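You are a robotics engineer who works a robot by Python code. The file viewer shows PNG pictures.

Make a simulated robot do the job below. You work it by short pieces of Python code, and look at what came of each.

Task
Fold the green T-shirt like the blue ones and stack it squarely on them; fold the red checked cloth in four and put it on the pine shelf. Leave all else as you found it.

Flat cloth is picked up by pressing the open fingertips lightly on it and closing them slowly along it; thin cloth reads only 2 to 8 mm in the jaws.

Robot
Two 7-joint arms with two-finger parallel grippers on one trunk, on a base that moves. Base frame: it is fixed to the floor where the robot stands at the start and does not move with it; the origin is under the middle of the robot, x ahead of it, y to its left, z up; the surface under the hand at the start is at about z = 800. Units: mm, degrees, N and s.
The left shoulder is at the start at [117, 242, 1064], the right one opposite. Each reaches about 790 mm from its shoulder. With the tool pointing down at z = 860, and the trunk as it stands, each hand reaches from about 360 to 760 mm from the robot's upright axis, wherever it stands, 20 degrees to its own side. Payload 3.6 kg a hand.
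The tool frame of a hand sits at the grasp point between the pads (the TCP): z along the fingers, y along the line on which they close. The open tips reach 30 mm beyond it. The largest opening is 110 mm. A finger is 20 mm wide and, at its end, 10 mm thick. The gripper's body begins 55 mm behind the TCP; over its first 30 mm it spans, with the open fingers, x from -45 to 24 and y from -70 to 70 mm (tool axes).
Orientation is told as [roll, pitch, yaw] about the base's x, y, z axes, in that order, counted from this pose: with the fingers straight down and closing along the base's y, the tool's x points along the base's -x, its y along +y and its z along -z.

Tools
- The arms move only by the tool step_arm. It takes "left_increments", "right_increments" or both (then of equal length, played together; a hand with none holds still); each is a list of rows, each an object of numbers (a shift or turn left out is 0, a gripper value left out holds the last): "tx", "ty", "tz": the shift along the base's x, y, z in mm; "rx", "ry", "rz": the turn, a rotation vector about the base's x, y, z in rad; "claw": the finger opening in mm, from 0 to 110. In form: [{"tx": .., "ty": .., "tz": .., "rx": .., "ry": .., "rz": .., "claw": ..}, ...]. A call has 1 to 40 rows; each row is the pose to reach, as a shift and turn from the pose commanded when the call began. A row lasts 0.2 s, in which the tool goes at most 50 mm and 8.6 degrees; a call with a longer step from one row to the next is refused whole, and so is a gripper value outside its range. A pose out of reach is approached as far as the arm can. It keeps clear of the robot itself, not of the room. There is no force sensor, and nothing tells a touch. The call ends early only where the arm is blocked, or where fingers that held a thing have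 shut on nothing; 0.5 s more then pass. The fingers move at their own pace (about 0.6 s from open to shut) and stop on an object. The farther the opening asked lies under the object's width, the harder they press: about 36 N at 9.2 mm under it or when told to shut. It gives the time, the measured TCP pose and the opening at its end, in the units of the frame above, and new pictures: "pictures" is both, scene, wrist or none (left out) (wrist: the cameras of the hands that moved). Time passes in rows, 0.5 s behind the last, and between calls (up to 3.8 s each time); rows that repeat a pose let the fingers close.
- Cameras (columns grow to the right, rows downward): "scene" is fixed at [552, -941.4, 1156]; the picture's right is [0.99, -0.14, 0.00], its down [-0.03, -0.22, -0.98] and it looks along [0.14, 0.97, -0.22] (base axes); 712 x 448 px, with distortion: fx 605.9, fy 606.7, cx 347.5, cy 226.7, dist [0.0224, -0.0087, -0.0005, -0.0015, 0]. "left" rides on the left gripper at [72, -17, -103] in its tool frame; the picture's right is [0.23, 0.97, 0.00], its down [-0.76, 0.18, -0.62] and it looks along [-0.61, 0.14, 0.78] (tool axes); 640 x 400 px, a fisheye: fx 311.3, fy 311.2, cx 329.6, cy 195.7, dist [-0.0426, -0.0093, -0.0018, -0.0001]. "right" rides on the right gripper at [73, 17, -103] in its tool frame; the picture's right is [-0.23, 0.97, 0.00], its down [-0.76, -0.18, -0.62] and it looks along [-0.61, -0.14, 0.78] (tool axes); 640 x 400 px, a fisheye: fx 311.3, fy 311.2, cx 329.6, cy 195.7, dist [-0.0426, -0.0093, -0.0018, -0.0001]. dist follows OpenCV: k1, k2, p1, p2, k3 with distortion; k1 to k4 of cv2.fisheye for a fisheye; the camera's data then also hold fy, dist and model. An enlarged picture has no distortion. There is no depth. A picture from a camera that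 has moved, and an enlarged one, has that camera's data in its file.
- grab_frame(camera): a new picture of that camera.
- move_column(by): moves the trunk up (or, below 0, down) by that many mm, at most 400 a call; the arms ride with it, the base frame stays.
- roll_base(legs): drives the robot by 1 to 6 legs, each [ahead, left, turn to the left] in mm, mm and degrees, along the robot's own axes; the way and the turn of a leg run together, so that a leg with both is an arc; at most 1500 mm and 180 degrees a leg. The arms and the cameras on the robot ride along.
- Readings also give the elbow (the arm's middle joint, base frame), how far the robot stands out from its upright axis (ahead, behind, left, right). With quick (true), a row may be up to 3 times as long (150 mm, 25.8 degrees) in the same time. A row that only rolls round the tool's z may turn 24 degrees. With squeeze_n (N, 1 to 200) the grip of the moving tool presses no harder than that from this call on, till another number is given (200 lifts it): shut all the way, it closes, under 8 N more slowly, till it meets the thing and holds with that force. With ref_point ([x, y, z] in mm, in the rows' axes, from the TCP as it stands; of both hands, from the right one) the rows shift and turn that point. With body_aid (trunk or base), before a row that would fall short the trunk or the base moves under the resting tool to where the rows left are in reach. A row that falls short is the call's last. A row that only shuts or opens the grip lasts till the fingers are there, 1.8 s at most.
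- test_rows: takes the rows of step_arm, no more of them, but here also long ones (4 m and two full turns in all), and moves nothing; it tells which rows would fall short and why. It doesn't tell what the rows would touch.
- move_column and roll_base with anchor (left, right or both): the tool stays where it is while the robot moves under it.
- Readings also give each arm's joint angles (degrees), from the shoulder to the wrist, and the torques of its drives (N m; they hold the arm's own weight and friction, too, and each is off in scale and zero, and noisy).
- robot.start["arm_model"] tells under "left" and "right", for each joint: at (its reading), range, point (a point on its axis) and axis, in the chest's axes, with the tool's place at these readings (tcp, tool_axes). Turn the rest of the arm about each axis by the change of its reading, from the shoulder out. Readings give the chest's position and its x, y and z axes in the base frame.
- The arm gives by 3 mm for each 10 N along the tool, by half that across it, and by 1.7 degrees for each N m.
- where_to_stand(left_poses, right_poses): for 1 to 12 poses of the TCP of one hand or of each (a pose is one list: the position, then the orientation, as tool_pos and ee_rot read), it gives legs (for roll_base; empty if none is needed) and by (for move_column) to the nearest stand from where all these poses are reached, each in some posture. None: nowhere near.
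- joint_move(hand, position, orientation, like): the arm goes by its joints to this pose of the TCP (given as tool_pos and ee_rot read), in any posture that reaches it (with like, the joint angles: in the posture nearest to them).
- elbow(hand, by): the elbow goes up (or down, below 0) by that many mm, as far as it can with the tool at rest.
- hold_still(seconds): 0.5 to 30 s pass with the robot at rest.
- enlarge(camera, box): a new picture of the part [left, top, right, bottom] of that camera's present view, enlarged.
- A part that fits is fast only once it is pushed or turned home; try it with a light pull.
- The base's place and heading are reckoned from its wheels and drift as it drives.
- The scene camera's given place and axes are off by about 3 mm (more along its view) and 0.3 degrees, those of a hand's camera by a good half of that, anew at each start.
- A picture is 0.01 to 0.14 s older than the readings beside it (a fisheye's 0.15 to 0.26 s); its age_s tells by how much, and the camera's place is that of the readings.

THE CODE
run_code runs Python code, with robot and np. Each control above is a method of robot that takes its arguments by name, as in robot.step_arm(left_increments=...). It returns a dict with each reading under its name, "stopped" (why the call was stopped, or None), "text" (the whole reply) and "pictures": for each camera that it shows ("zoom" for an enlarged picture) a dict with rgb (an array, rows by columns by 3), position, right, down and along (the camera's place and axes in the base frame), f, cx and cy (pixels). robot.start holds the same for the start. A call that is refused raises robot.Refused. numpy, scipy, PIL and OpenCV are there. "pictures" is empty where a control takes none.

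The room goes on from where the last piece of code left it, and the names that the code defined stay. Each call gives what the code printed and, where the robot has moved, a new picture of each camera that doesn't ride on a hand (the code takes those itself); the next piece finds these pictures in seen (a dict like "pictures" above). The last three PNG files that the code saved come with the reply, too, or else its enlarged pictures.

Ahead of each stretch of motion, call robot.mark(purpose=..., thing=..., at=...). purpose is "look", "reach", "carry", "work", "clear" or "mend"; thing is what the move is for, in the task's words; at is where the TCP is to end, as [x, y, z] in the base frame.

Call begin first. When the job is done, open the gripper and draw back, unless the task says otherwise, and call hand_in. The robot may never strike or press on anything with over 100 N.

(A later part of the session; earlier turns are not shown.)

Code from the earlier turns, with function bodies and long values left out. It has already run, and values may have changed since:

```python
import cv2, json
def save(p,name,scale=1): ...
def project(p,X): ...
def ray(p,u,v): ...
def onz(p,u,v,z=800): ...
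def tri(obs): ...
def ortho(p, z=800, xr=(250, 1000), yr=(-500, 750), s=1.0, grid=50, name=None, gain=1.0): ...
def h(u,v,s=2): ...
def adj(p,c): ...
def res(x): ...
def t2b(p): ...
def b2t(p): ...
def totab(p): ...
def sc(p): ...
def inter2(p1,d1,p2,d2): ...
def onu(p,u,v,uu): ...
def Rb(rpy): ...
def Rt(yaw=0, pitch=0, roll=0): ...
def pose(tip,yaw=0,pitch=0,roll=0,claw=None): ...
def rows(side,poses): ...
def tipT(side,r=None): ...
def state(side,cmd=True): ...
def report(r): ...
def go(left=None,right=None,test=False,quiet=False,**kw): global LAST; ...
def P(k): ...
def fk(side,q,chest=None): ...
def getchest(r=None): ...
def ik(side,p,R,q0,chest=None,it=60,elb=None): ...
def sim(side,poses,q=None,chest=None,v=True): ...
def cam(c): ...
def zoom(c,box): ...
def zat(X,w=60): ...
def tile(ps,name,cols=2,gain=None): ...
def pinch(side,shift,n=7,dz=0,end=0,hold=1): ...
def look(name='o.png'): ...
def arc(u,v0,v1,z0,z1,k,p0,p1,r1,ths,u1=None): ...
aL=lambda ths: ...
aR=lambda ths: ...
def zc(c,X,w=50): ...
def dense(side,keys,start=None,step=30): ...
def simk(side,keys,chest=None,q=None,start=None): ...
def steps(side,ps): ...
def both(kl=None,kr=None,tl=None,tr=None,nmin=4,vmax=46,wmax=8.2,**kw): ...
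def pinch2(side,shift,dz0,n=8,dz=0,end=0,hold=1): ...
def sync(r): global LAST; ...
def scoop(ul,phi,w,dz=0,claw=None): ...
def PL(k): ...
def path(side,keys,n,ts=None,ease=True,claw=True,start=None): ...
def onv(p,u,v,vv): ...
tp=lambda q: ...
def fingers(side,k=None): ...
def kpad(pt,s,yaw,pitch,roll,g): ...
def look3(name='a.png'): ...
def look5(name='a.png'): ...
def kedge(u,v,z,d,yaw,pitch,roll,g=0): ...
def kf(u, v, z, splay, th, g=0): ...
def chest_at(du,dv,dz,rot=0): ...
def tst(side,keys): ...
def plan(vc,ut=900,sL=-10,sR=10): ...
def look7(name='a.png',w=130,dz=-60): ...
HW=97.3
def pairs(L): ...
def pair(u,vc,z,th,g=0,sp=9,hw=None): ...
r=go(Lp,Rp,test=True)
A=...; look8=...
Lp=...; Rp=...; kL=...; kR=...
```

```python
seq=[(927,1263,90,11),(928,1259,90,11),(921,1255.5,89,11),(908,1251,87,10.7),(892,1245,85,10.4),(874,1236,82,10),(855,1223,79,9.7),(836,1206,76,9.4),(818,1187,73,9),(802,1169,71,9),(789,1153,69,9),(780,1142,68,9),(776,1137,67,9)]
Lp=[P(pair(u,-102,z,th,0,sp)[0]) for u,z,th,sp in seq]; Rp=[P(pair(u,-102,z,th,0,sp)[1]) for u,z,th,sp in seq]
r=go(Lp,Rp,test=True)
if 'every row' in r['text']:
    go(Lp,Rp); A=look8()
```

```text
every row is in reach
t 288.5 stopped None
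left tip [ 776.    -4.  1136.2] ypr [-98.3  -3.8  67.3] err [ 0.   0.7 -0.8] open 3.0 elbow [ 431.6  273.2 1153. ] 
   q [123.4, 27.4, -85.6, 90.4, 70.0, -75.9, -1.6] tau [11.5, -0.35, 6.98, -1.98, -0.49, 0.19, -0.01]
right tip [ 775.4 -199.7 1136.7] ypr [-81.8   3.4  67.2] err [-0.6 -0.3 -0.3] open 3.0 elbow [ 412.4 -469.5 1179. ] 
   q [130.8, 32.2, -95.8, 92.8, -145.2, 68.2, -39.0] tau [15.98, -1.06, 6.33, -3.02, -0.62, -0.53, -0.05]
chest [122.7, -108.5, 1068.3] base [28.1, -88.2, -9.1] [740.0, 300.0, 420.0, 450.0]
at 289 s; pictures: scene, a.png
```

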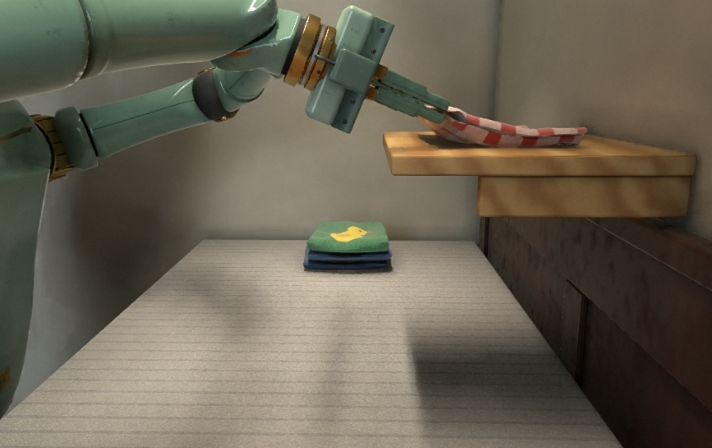

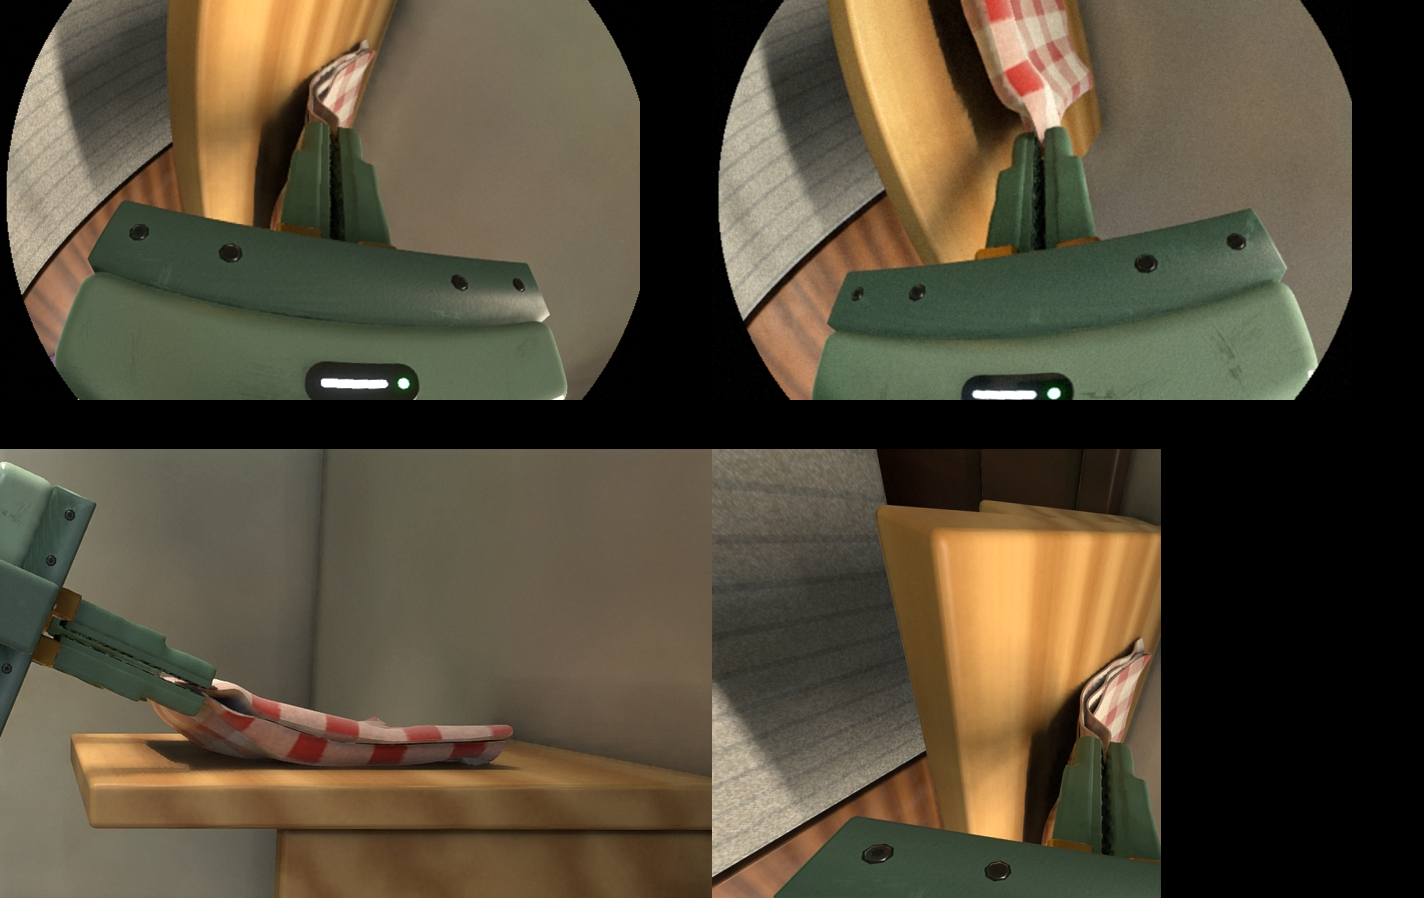

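```python
c1=zoom('scene',[520,105,610,162]); c2=zoom('scene',[415,85,535,160]); c3=zoom('left',[290,20,400,130]); c4=zoom('right',[230,0,410,160])
tile([c1,c2,c3,c4],'a.png',gain=[1.4,1.3,1.3,1.8])
print([onv(c1,x,y,-200).round() for x,y in[(100,300),(500,300)]])
```

```text
[array([ 872., -200., 1109.]), array([ 924., -200., 1110.])]
at 289 s; pictures: a.png
```

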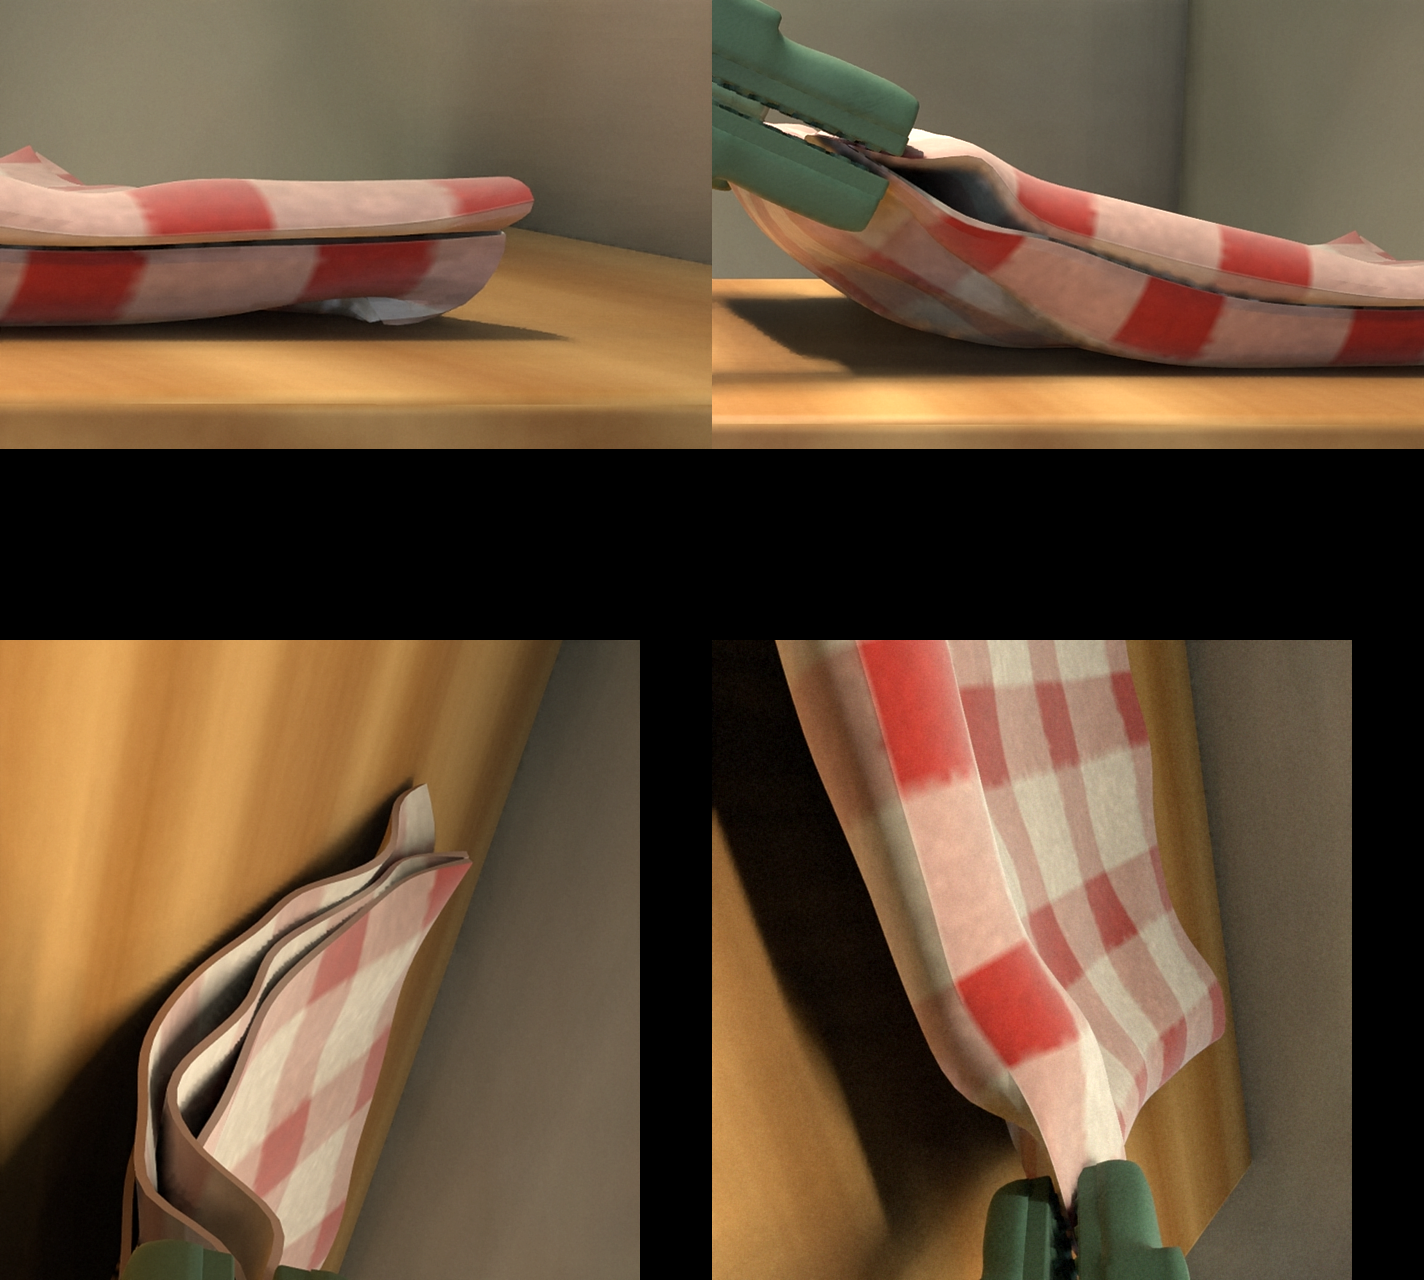

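```python
seq=[(770,1131,67),(763,1125.5,67),(757,1121.5,67),(753,1119.5,67),(752,1119,67)]
Lp=[P(pair(u,-102,z,th)[0]) for u,z,th in seq]; Rp=[P(pair(u,-102,z,th)[1]) for u,z,th in seq]
r=go(Lp,Rp,test=True)
if 'every row' in r['text']:
    go(Lp,Rp)
    c1=zoom('scene',[505,105,605,168]); c2=zoom('scene',[370,70,610,200]); c3=zoom('left',[250,20,400,170]); c4=zoom('right',[200,0,420,200])
    tile([c1,c2,c3,c4],'a.png',gain=[1.4,1.3,1.3,1.8])
```

```text
every row is in reach
t 290.0 stopped None
left tip [ 751.9   -4.9 1118.4] ypr [-98.3  -3.8  67.3] err [-0.1 -0.2 -0.6] open 3.0 elbow [ 428.3  286.1 1147.1] 
   q [122.6, 30.0, -86.2, 98.3, 68.5, -79.3, 4.6] tau [10.19, 0.25, 6.81, -2.11, -0.53, 0.06, 0.07]
right tip [ 751.5 -199.  1118.4] ypr [-81.8   3.4  67.2] err [-0.5  0.4 -0.6] open 3.0 elbow [ 407.3 -482.5 1175.2] 
   q [130.7, 34.8, -96.7, 100.6, -149.6, 71.3, -34.6] tau [15.57, -0.76, 6.32, -2.76, -0.65, -0.63, -0.04]
chest [122.6, -108.5, 1068.3] base [28.1, -88.2, -9.1] [720.0, 300.0, 440.0, 460.0]
at 290 s; pictures: scene, a.png
```

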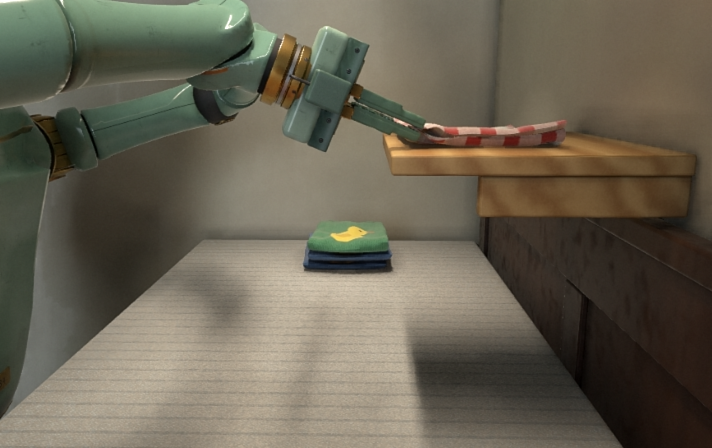

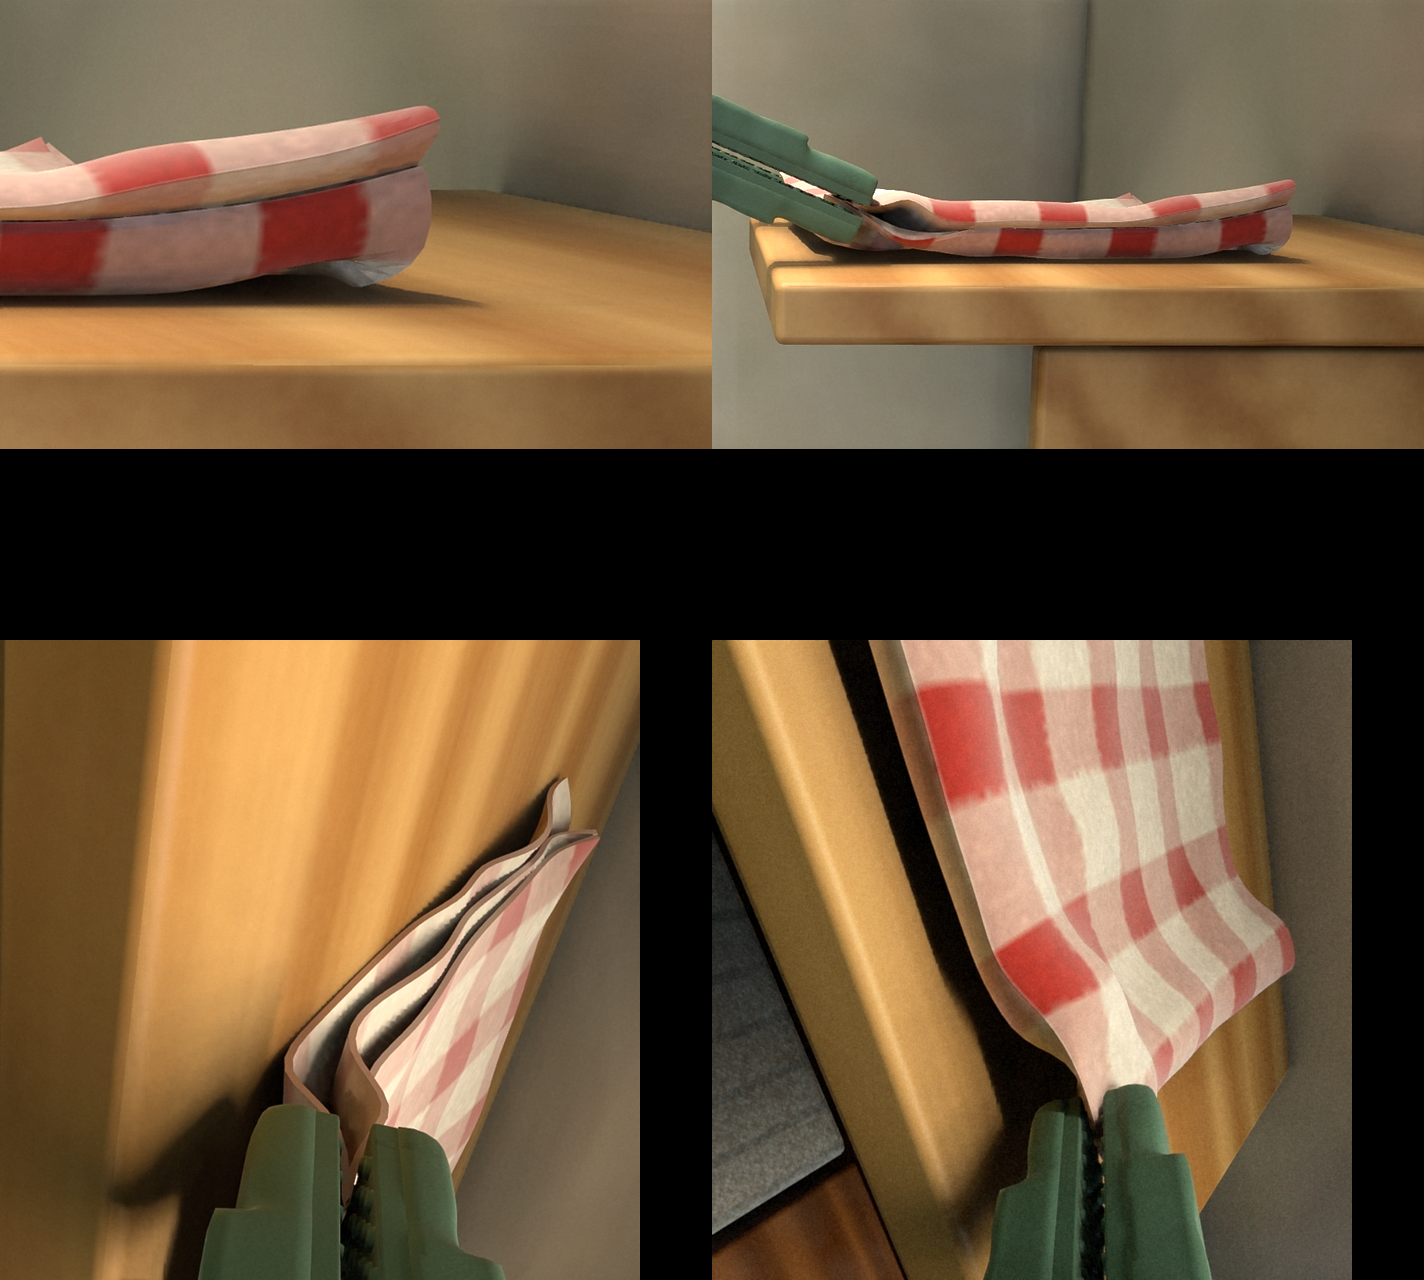

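```python
seq=[(756,1119.3,67),(761,1119.6,67),(765,1119.8,67),(766,1119.8,67)]
Lp=[P(pair(u,-102,z,th)[0]) for u,z,th in seq]; Rp=[P(pair(u,-102,z,th)[1]) for u,z,th in seq]
r=go(Lp,Rp,test=True)
if 'every row' in r['text']:
    robot.mark(purpose='mend',thing='red checked cloth',at=list(map(float,Rp[-1][0])))
    go(Lp,Rp)
    c1=zoom('scene',[505,105,605,168]); c2=zoom('scene',[370,70,610,200]); c3=zoom('left',[250,20,400,170]); c4=zoom('right',[200,0,420,200])
    tile([c1,c2,c3,c4],'a.png',gain=[1.4,1.3,1.3,1.8])
```

```text
every row is in reach
t 291.5 stopped None
left tip [ 765.9   -4.2 1119.2] ypr [-98.4  -3.8  67.3] err [-0.1  0.6 -0.6] open 3.0 elbow [ 431.4  280.3 1145. ] 
   q [121.9, 28.9, -86.0, 94.6, 67.9, -77.1, 1.8] tau [11.17, -0.69, 7.17, -1.79, -0.43, 0.09, 0.05]
right tip [ 765.7 -199.  1119.5] ypr [-81.8   3.4  67.2] err [-0.3  0.3 -0.3] open 3.0 elbow [ 411.4 -476.9 1171.9] 
   q [129.7, 33.6, -96.4, 96.9, -148.6, 69.3, -36.0] tau [16.08, 0.17, 6.31, -2.47, -0.63, -0.59, -0.06]
chest [122.5, -108.4, 1068.3] base [28.1, -88.2, -9.1] [730.0, 300.0, 430.0, 460.0]
at 292 s; pictures: scene, a.png
```

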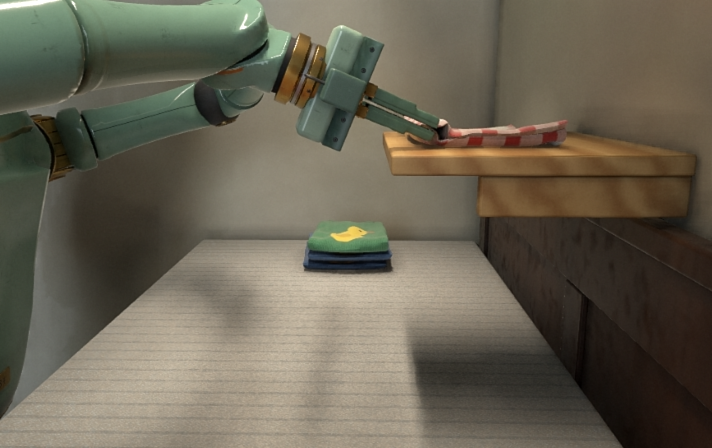

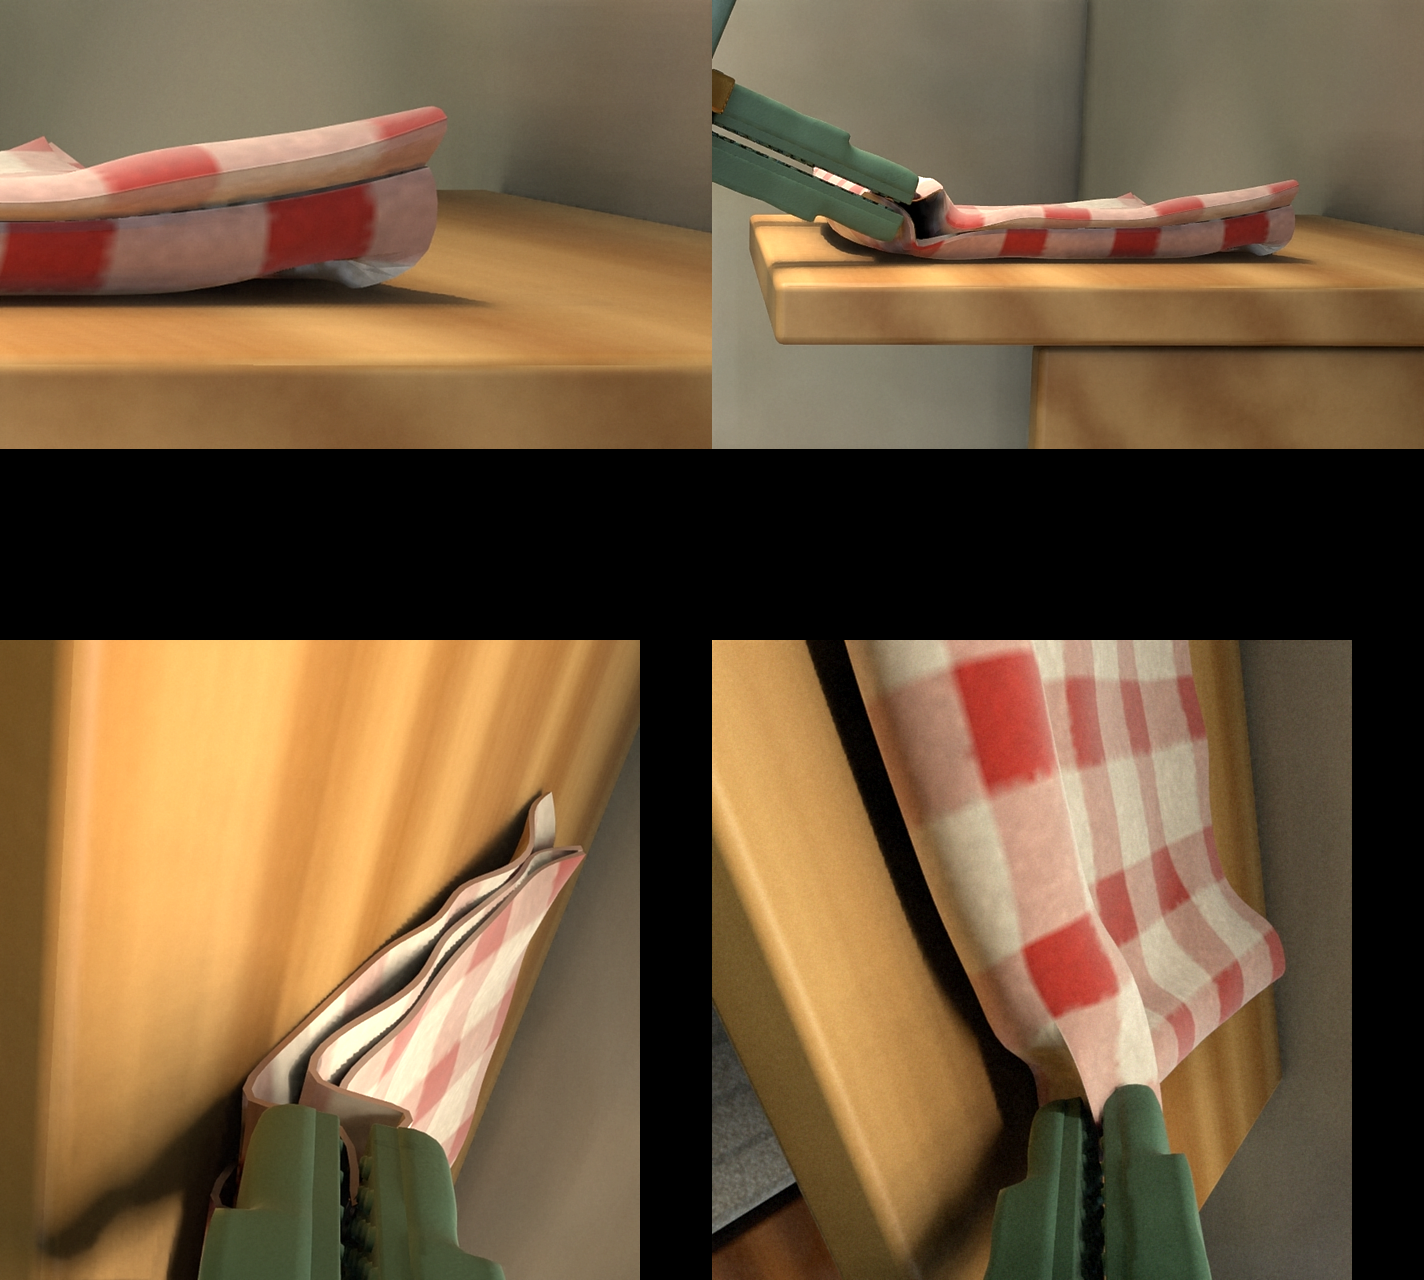

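```python
seq=[(763,1131,67,9),(767,1150,68,9),(778,1173,70,9),(795,1197,73,9),(817,1220,76,9.3),(842,1240,80,9.7),(868,1256,84,10.2),(893,1266,87,10.6),(912,1270,89,11),(923,1270,90,11),(927,1267,90,11)]
Lp=[P(pair(u,-102,z,th,0,sp)[0]) for u,z,th,sp in seq]; Rp=[P(pair(u,-102,z,th,0,sp)[1]) for u,z,th,sp in seq]
r=go(Lp,Rp,test=True)
if 'every row' in r['text']:
    robot.mark(purpose='mend',thing='red checked cloth',at=list(map(float,Rp[-1][0])))
    go(Lp,Rp)
    c1=zoom('scene',[515,75,655,163]); c2=zoom('scene',[420,0,700,176]); c3=zoom('left',[50,20,360,240]); c4=zoom('right',[40,0,380,240])
    tile([c1,c2,c3,c4],'a.png',gain=[1.5,1.3,1.3,1.8])
```

```text
every row is in reach
t 294.9 stopped None
left tip [ 926.9   -4.7 1266.8] ypr [-100.9    0.1   89.8] err [-0.1 -0.1 -0.1] open 3.0 elbow [ 448.2  110.1 1169. ] 
   q [124.5, -3.1, -80.8, 17.6, 66.1, -26.7, -56.5] tau [13.88, 0.73, 1.45, -0.21, -0.19, 0.94, 0.09]
right tip [ 926.9 -199.4 1266.3] ypr [-79.1   0.1  89.9] err [-0.1 -0.  -0.6] open 3.0 elbow [ 453.1 -329.1 1168. ] 
   q [124.4, 5.6, -83.9, 29.1, -131.1, 28.3, -63.2] tau [19.7, 0.97, 3.05, -0.31, -0.28, -0.97, -0.07]
chest [122.0, -108.5, 1069.7] base [28.1, -88.2, -9.1] [890.0, 300.0, 300.0, 310.0]
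at 298 s; pictures: scene, a.png
```

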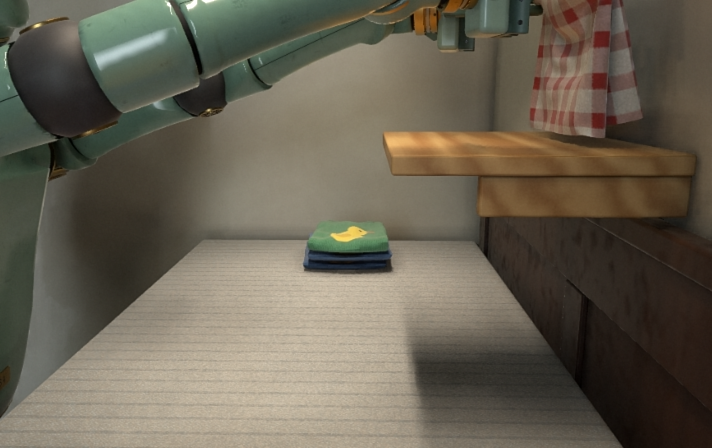

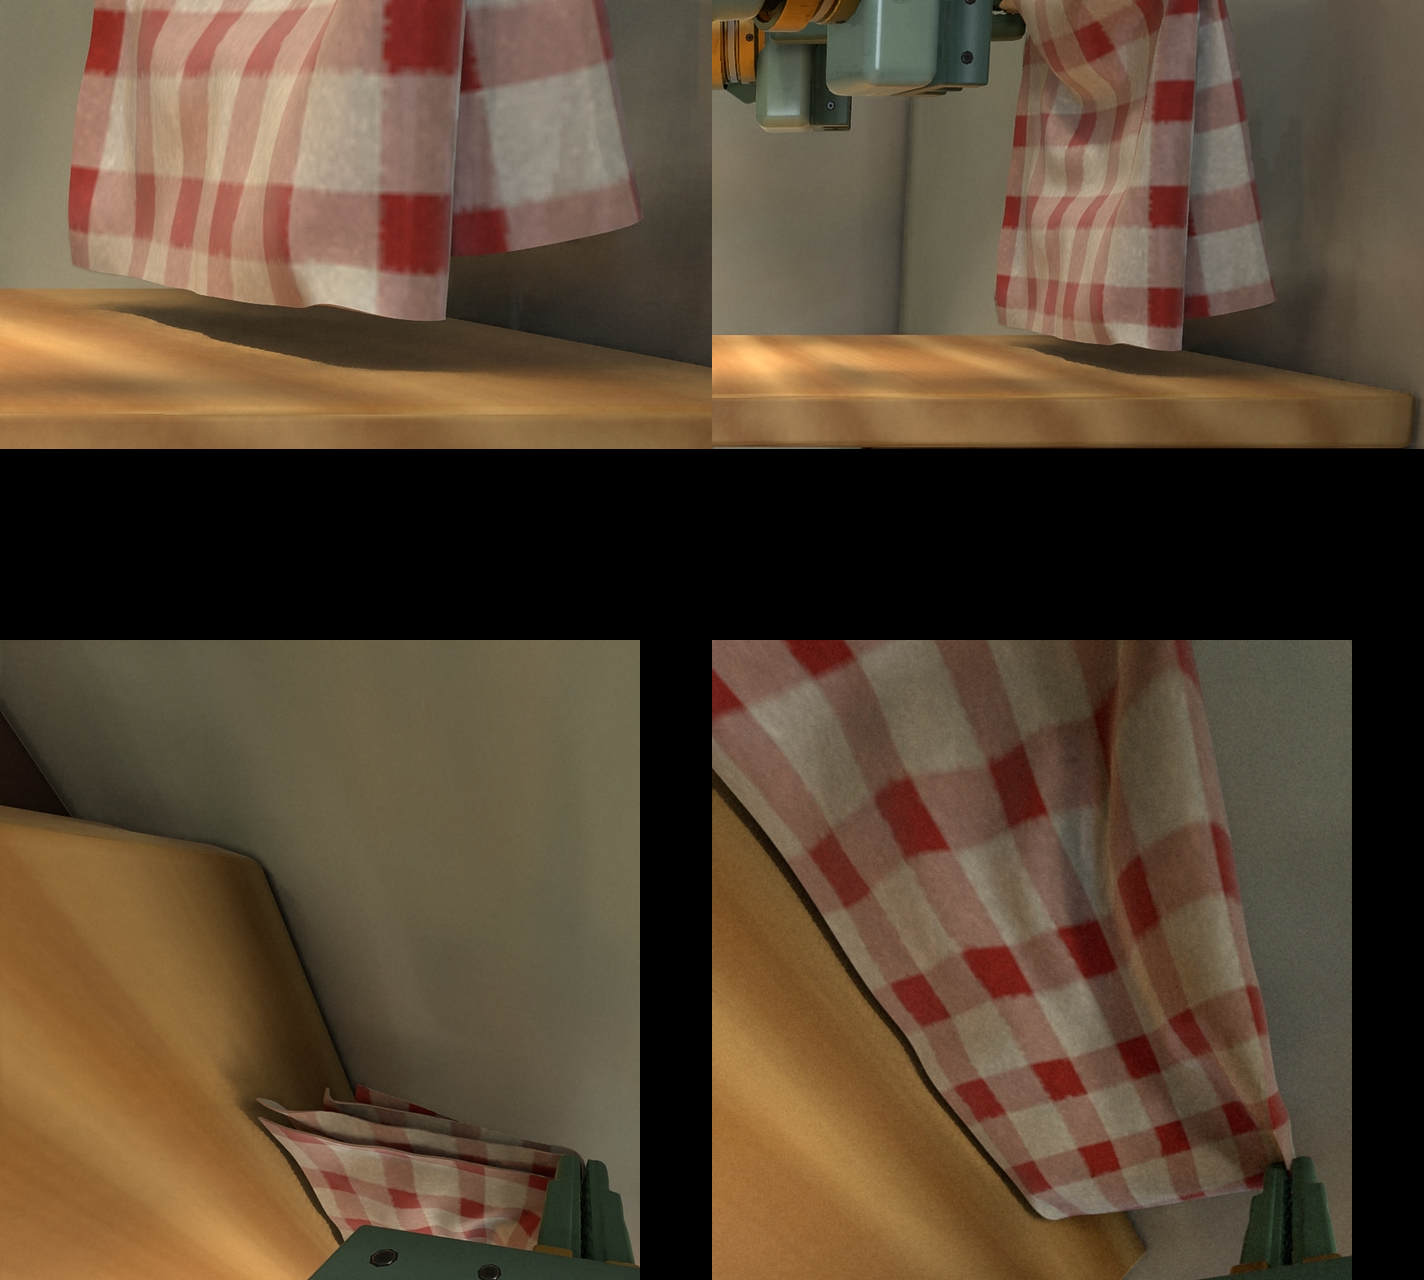

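```python
seq=[(925,1261.5,90,11),(918,1257.5,89,11),(907,1255,87,10.7),(893,1253,85,10.4),(877,1249,82,10),(860,1241,79,9.7),(841,1227,76,9.4),(820,1205,73,9.1),(800,1179,71,9),(783,1154,69,9),(771,1135,67.5,9),(764,1124,67,9),(761,1120,67,9)]
Lp=[P(pair(u,-102,z,th,0,sp)[0]) for u,z,th,sp in seq]; Rp=[P(pair(u,-102,z,th,0,sp)[1]) for u,z,th,sp in seq]
r=go(Lp,Rp,test=True)
if 'every row' in r['text']:
    robot.mark(purpose='carry',thing='red checked cloth',at=list(map(float,Rp[-1][0])))
    go(Lp,Rp)
    c1=zoom('scene',[505,105,605,168]); c2=zoom('scene',[370,70,610,200]); c3=zoom('left',[250,20,400,170]); c4=zoom('right',[200,0,420,200])
    tile([c1,c2,c3,c4],'a.png',gain=[1.4,1.3,1.3,1.8])
```

```text
every row is in reach
t 300.6 stopped None
left tip [ 760.6   -4.7 1120.4] ypr [-98.5  -3.6  67.4] err [-0.4  0.1  0.3] open 2.8 elbow [ 427.9  283.  1152.1] 
   q [122.9, 29.3, -87.6, 95.9, 68.0, -76.7, 3.0] tau [10.83, -0.3, 7.26, -1.86, -0.43, 0.14, 0.02]
right tip [ 761.1 -199.8 1119.8] ypr [-81.8   3.5  67.1] err [ 0.2 -0.5 -0.1] open 3.0 elbow [ 408.7 -478.2 1175.1] 
   q [129.7, 34.0, -96.7, 98.0, -148.8, 69.5, -35.3] tau [15.36, -1.01, 6.29, -2.57, -0.66, -0.49, -0.02]
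chest [121.2, -108.3, 1071.1] base [28.1, -88.2, -9.1] [730.0, 300.0, 430.0, 460.0]
at 301 s; pictures: scene, a.png
```

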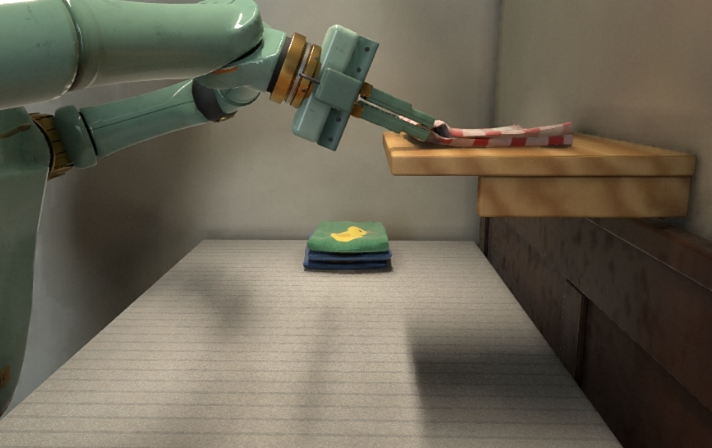

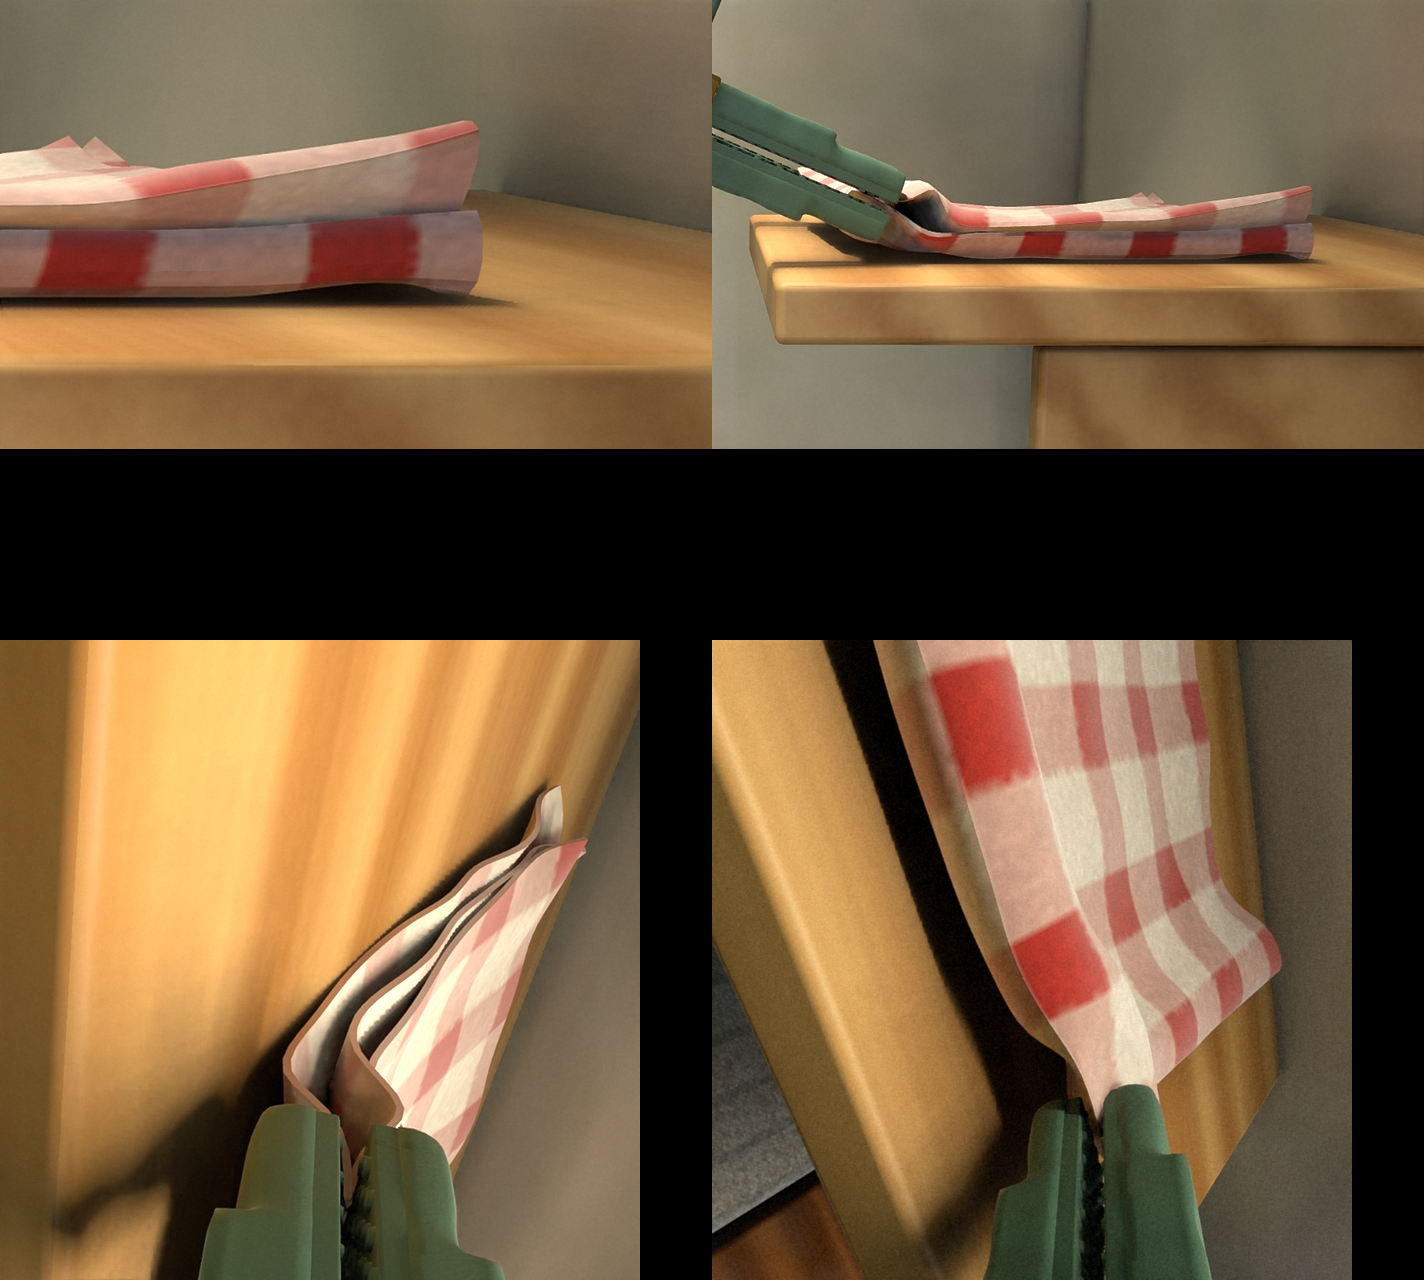

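```python
nu=np.array([np.cos(np.radians(67)),np.sin(np.radians(67))])
def rel(u,z,g,th=67,hw=None):
    a=np.array([u,z])+nu*max(g-3,0)/2
    return pair(a[0],-102,a[1],th,g,9,hw)
seq=[rel(757,1119.5,0),rel(755,1119.3,0),rel(754,1119.5,11,hw=96.5),rel(751,1119.8,21,hw=96.5),rel(744,1120.3,28,hw=97),rel(732,1122,30,hw=99),rel(715,1127,30,hw=101),rel(696,1142,30,hw=103),rel(678,1168,30,65,hw=105),rel(664,1200,30,62,hw=107),rel(655,1228,30,59,hw=108),rel(652,1242,30,58,hw=108)]
Lp=[P(a) for a,b in seq]; Rp=[P(b) for a,b in seq]
r=go(Lp,Rp,test=True)
if 'every row' in r['text']:
    robot.mark(purpose='clear',thing='red checked cloth',at=list(map(float,Rp[-1][0])))
    go(Lp,Rp)
    A=[cam('left'),cam('right'),zoom('scene',[370,70,610,200]),zoom('scene',[280,200,420,290])]
    tile(A,'a.png',gain=[1.1,1.6,1.3,1.2])
    tile([ortho(A[0],1114,(680,1020),(-310,90),1.7,20,gain=1.1),ortho(A[1],1114,(680,1020),(-310,90),1.7,20,gain=1.6)],'b.png')
```

```text
every row is in reach
t 303.4 stopped None
left tip [ 656.8    6.3 1254.6] ypr [-97.8  -5.   58.3] err [-0.4  0.4  0.2] open 28.5 elbow [ 377.8  284.8 1243.8] 
   q [143.3, 29.7, -81.5, 93.6, 106.2, -97.1, 1.9] tau [8.75, -1.01, 4.95, -3.24, -0.45, 0.27, 0.05]
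right tip [ 657.3 -209.6 1254.7] ypr [-82.1   5.   58.5] err [0.  0.2 0.2] open 28.2 elbow [ 353.7 -483.1 1255.1] 
   q [149.4, 34.9, -89.9, 95.8, -124.5, 89.4, -55.4] tau [12.33, -1.16, 4.97, -3.49, -0.72, -0.94, 0.04]
chest [121.1, -108.2, 1071.3] base [28.1, -88.2, -9.1] [630.0, 300.0, 440.0, 460.0]
at 303 s; pictures: scene, a.png, b.png
```

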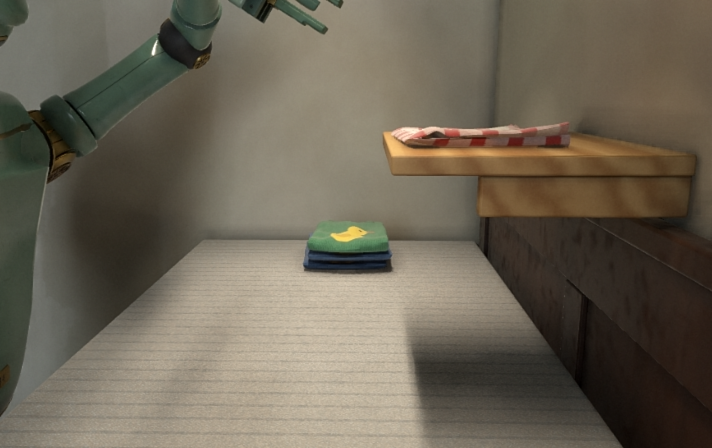

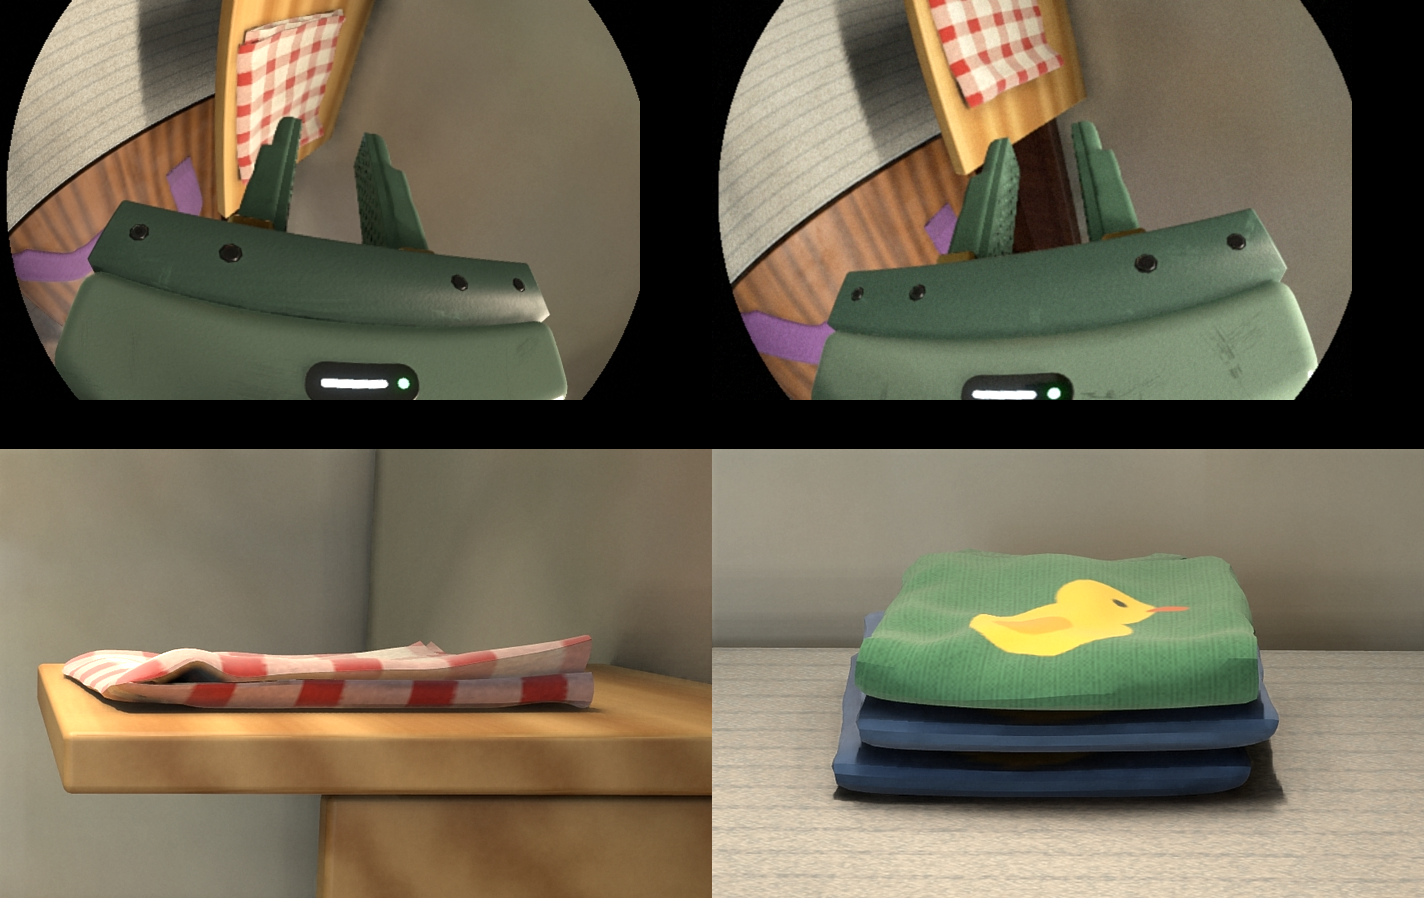

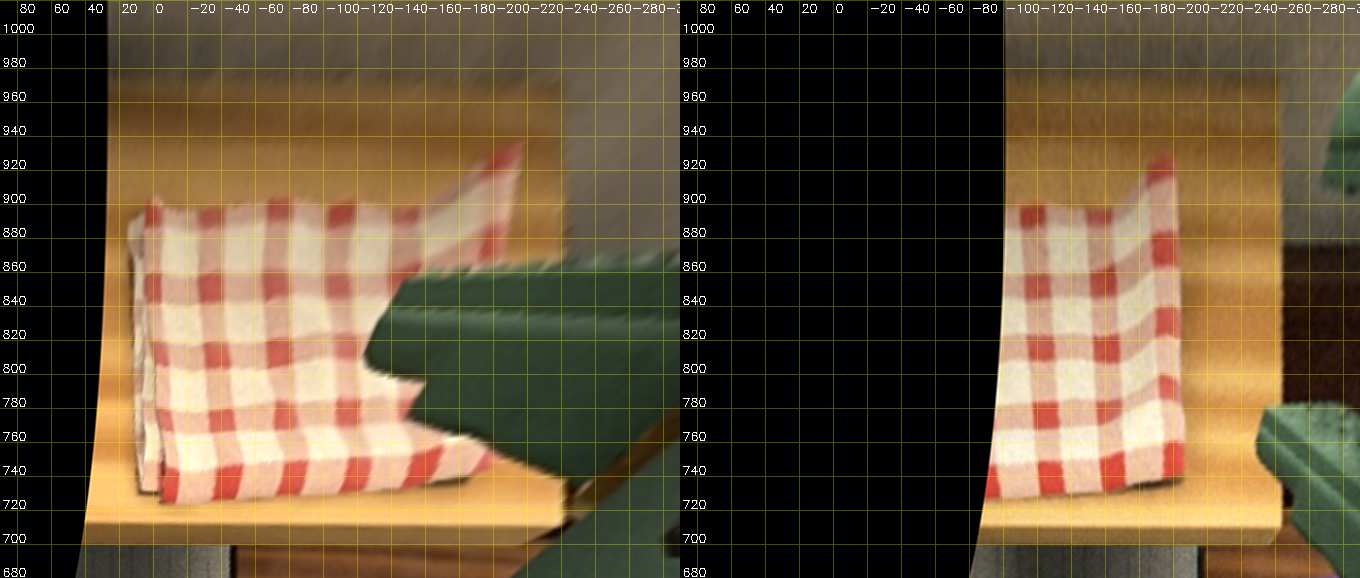

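```python
d1=zoom('left',[200,0,380,190]); d2=zoom('right',[190,0,390,180]); d3=zoom('scene',[378,112,468,168]); d4=cam('scene')
tile([d1,d2,d3,d4],'a.png',gain=[1.1,1.5,1.2,1.1])
print('cloth front-left',onz(A[0],238,46,1112).round(),'front-right',onz(A[1],969-712,108,1112).round(),'back-left',onz(A[0],344,12,1116).round(),'back-right',onz(A[1],1063-712,60,1131).round())
print('shelf front',onz(A[0],226,46,1104).round(),onz(A[1],950-712,115,1104).round())
```

```text
cloth front-left [ 726.   -7. 1112.] front-right [ 741. -206. 1112.] back-left [ 892.   10. 1116.] back-right [ 900. -192. 1131.]
shelf front [ 719.   -7. 1104.] [ 723. -206. 1104.]
at 303 s; pictures: a.png
```

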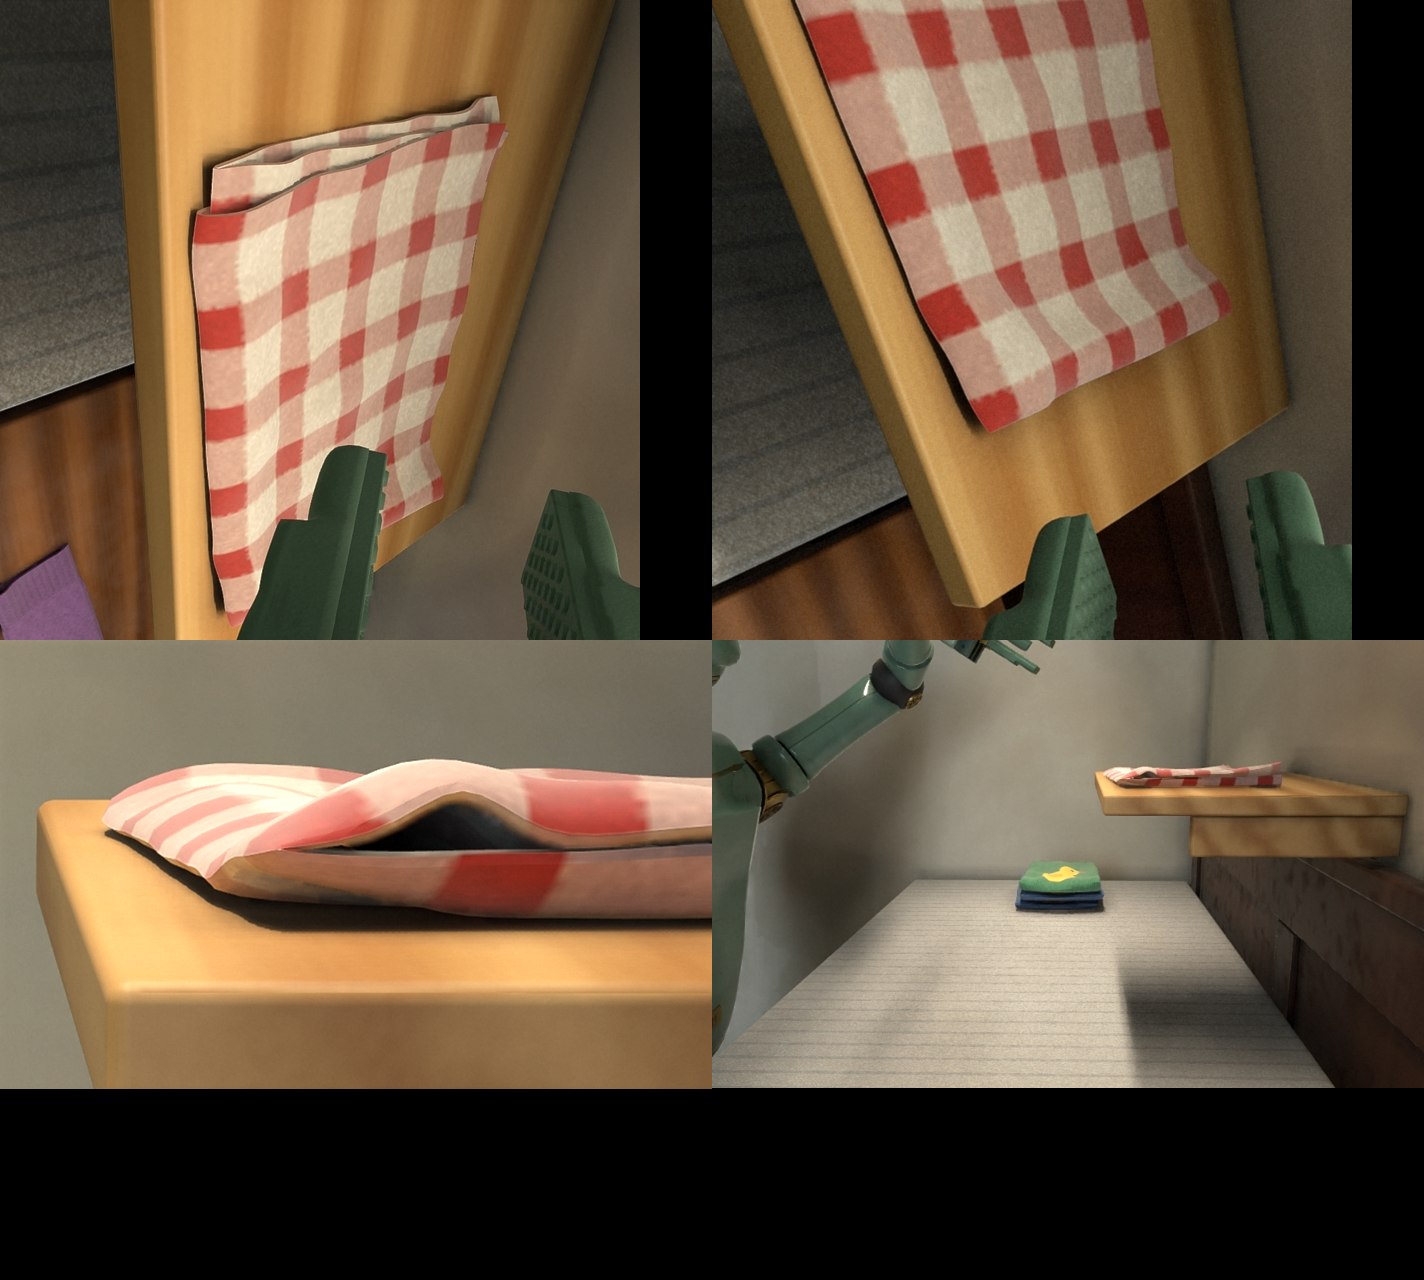

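Request:
hand_in()

```text
Handed in.
```

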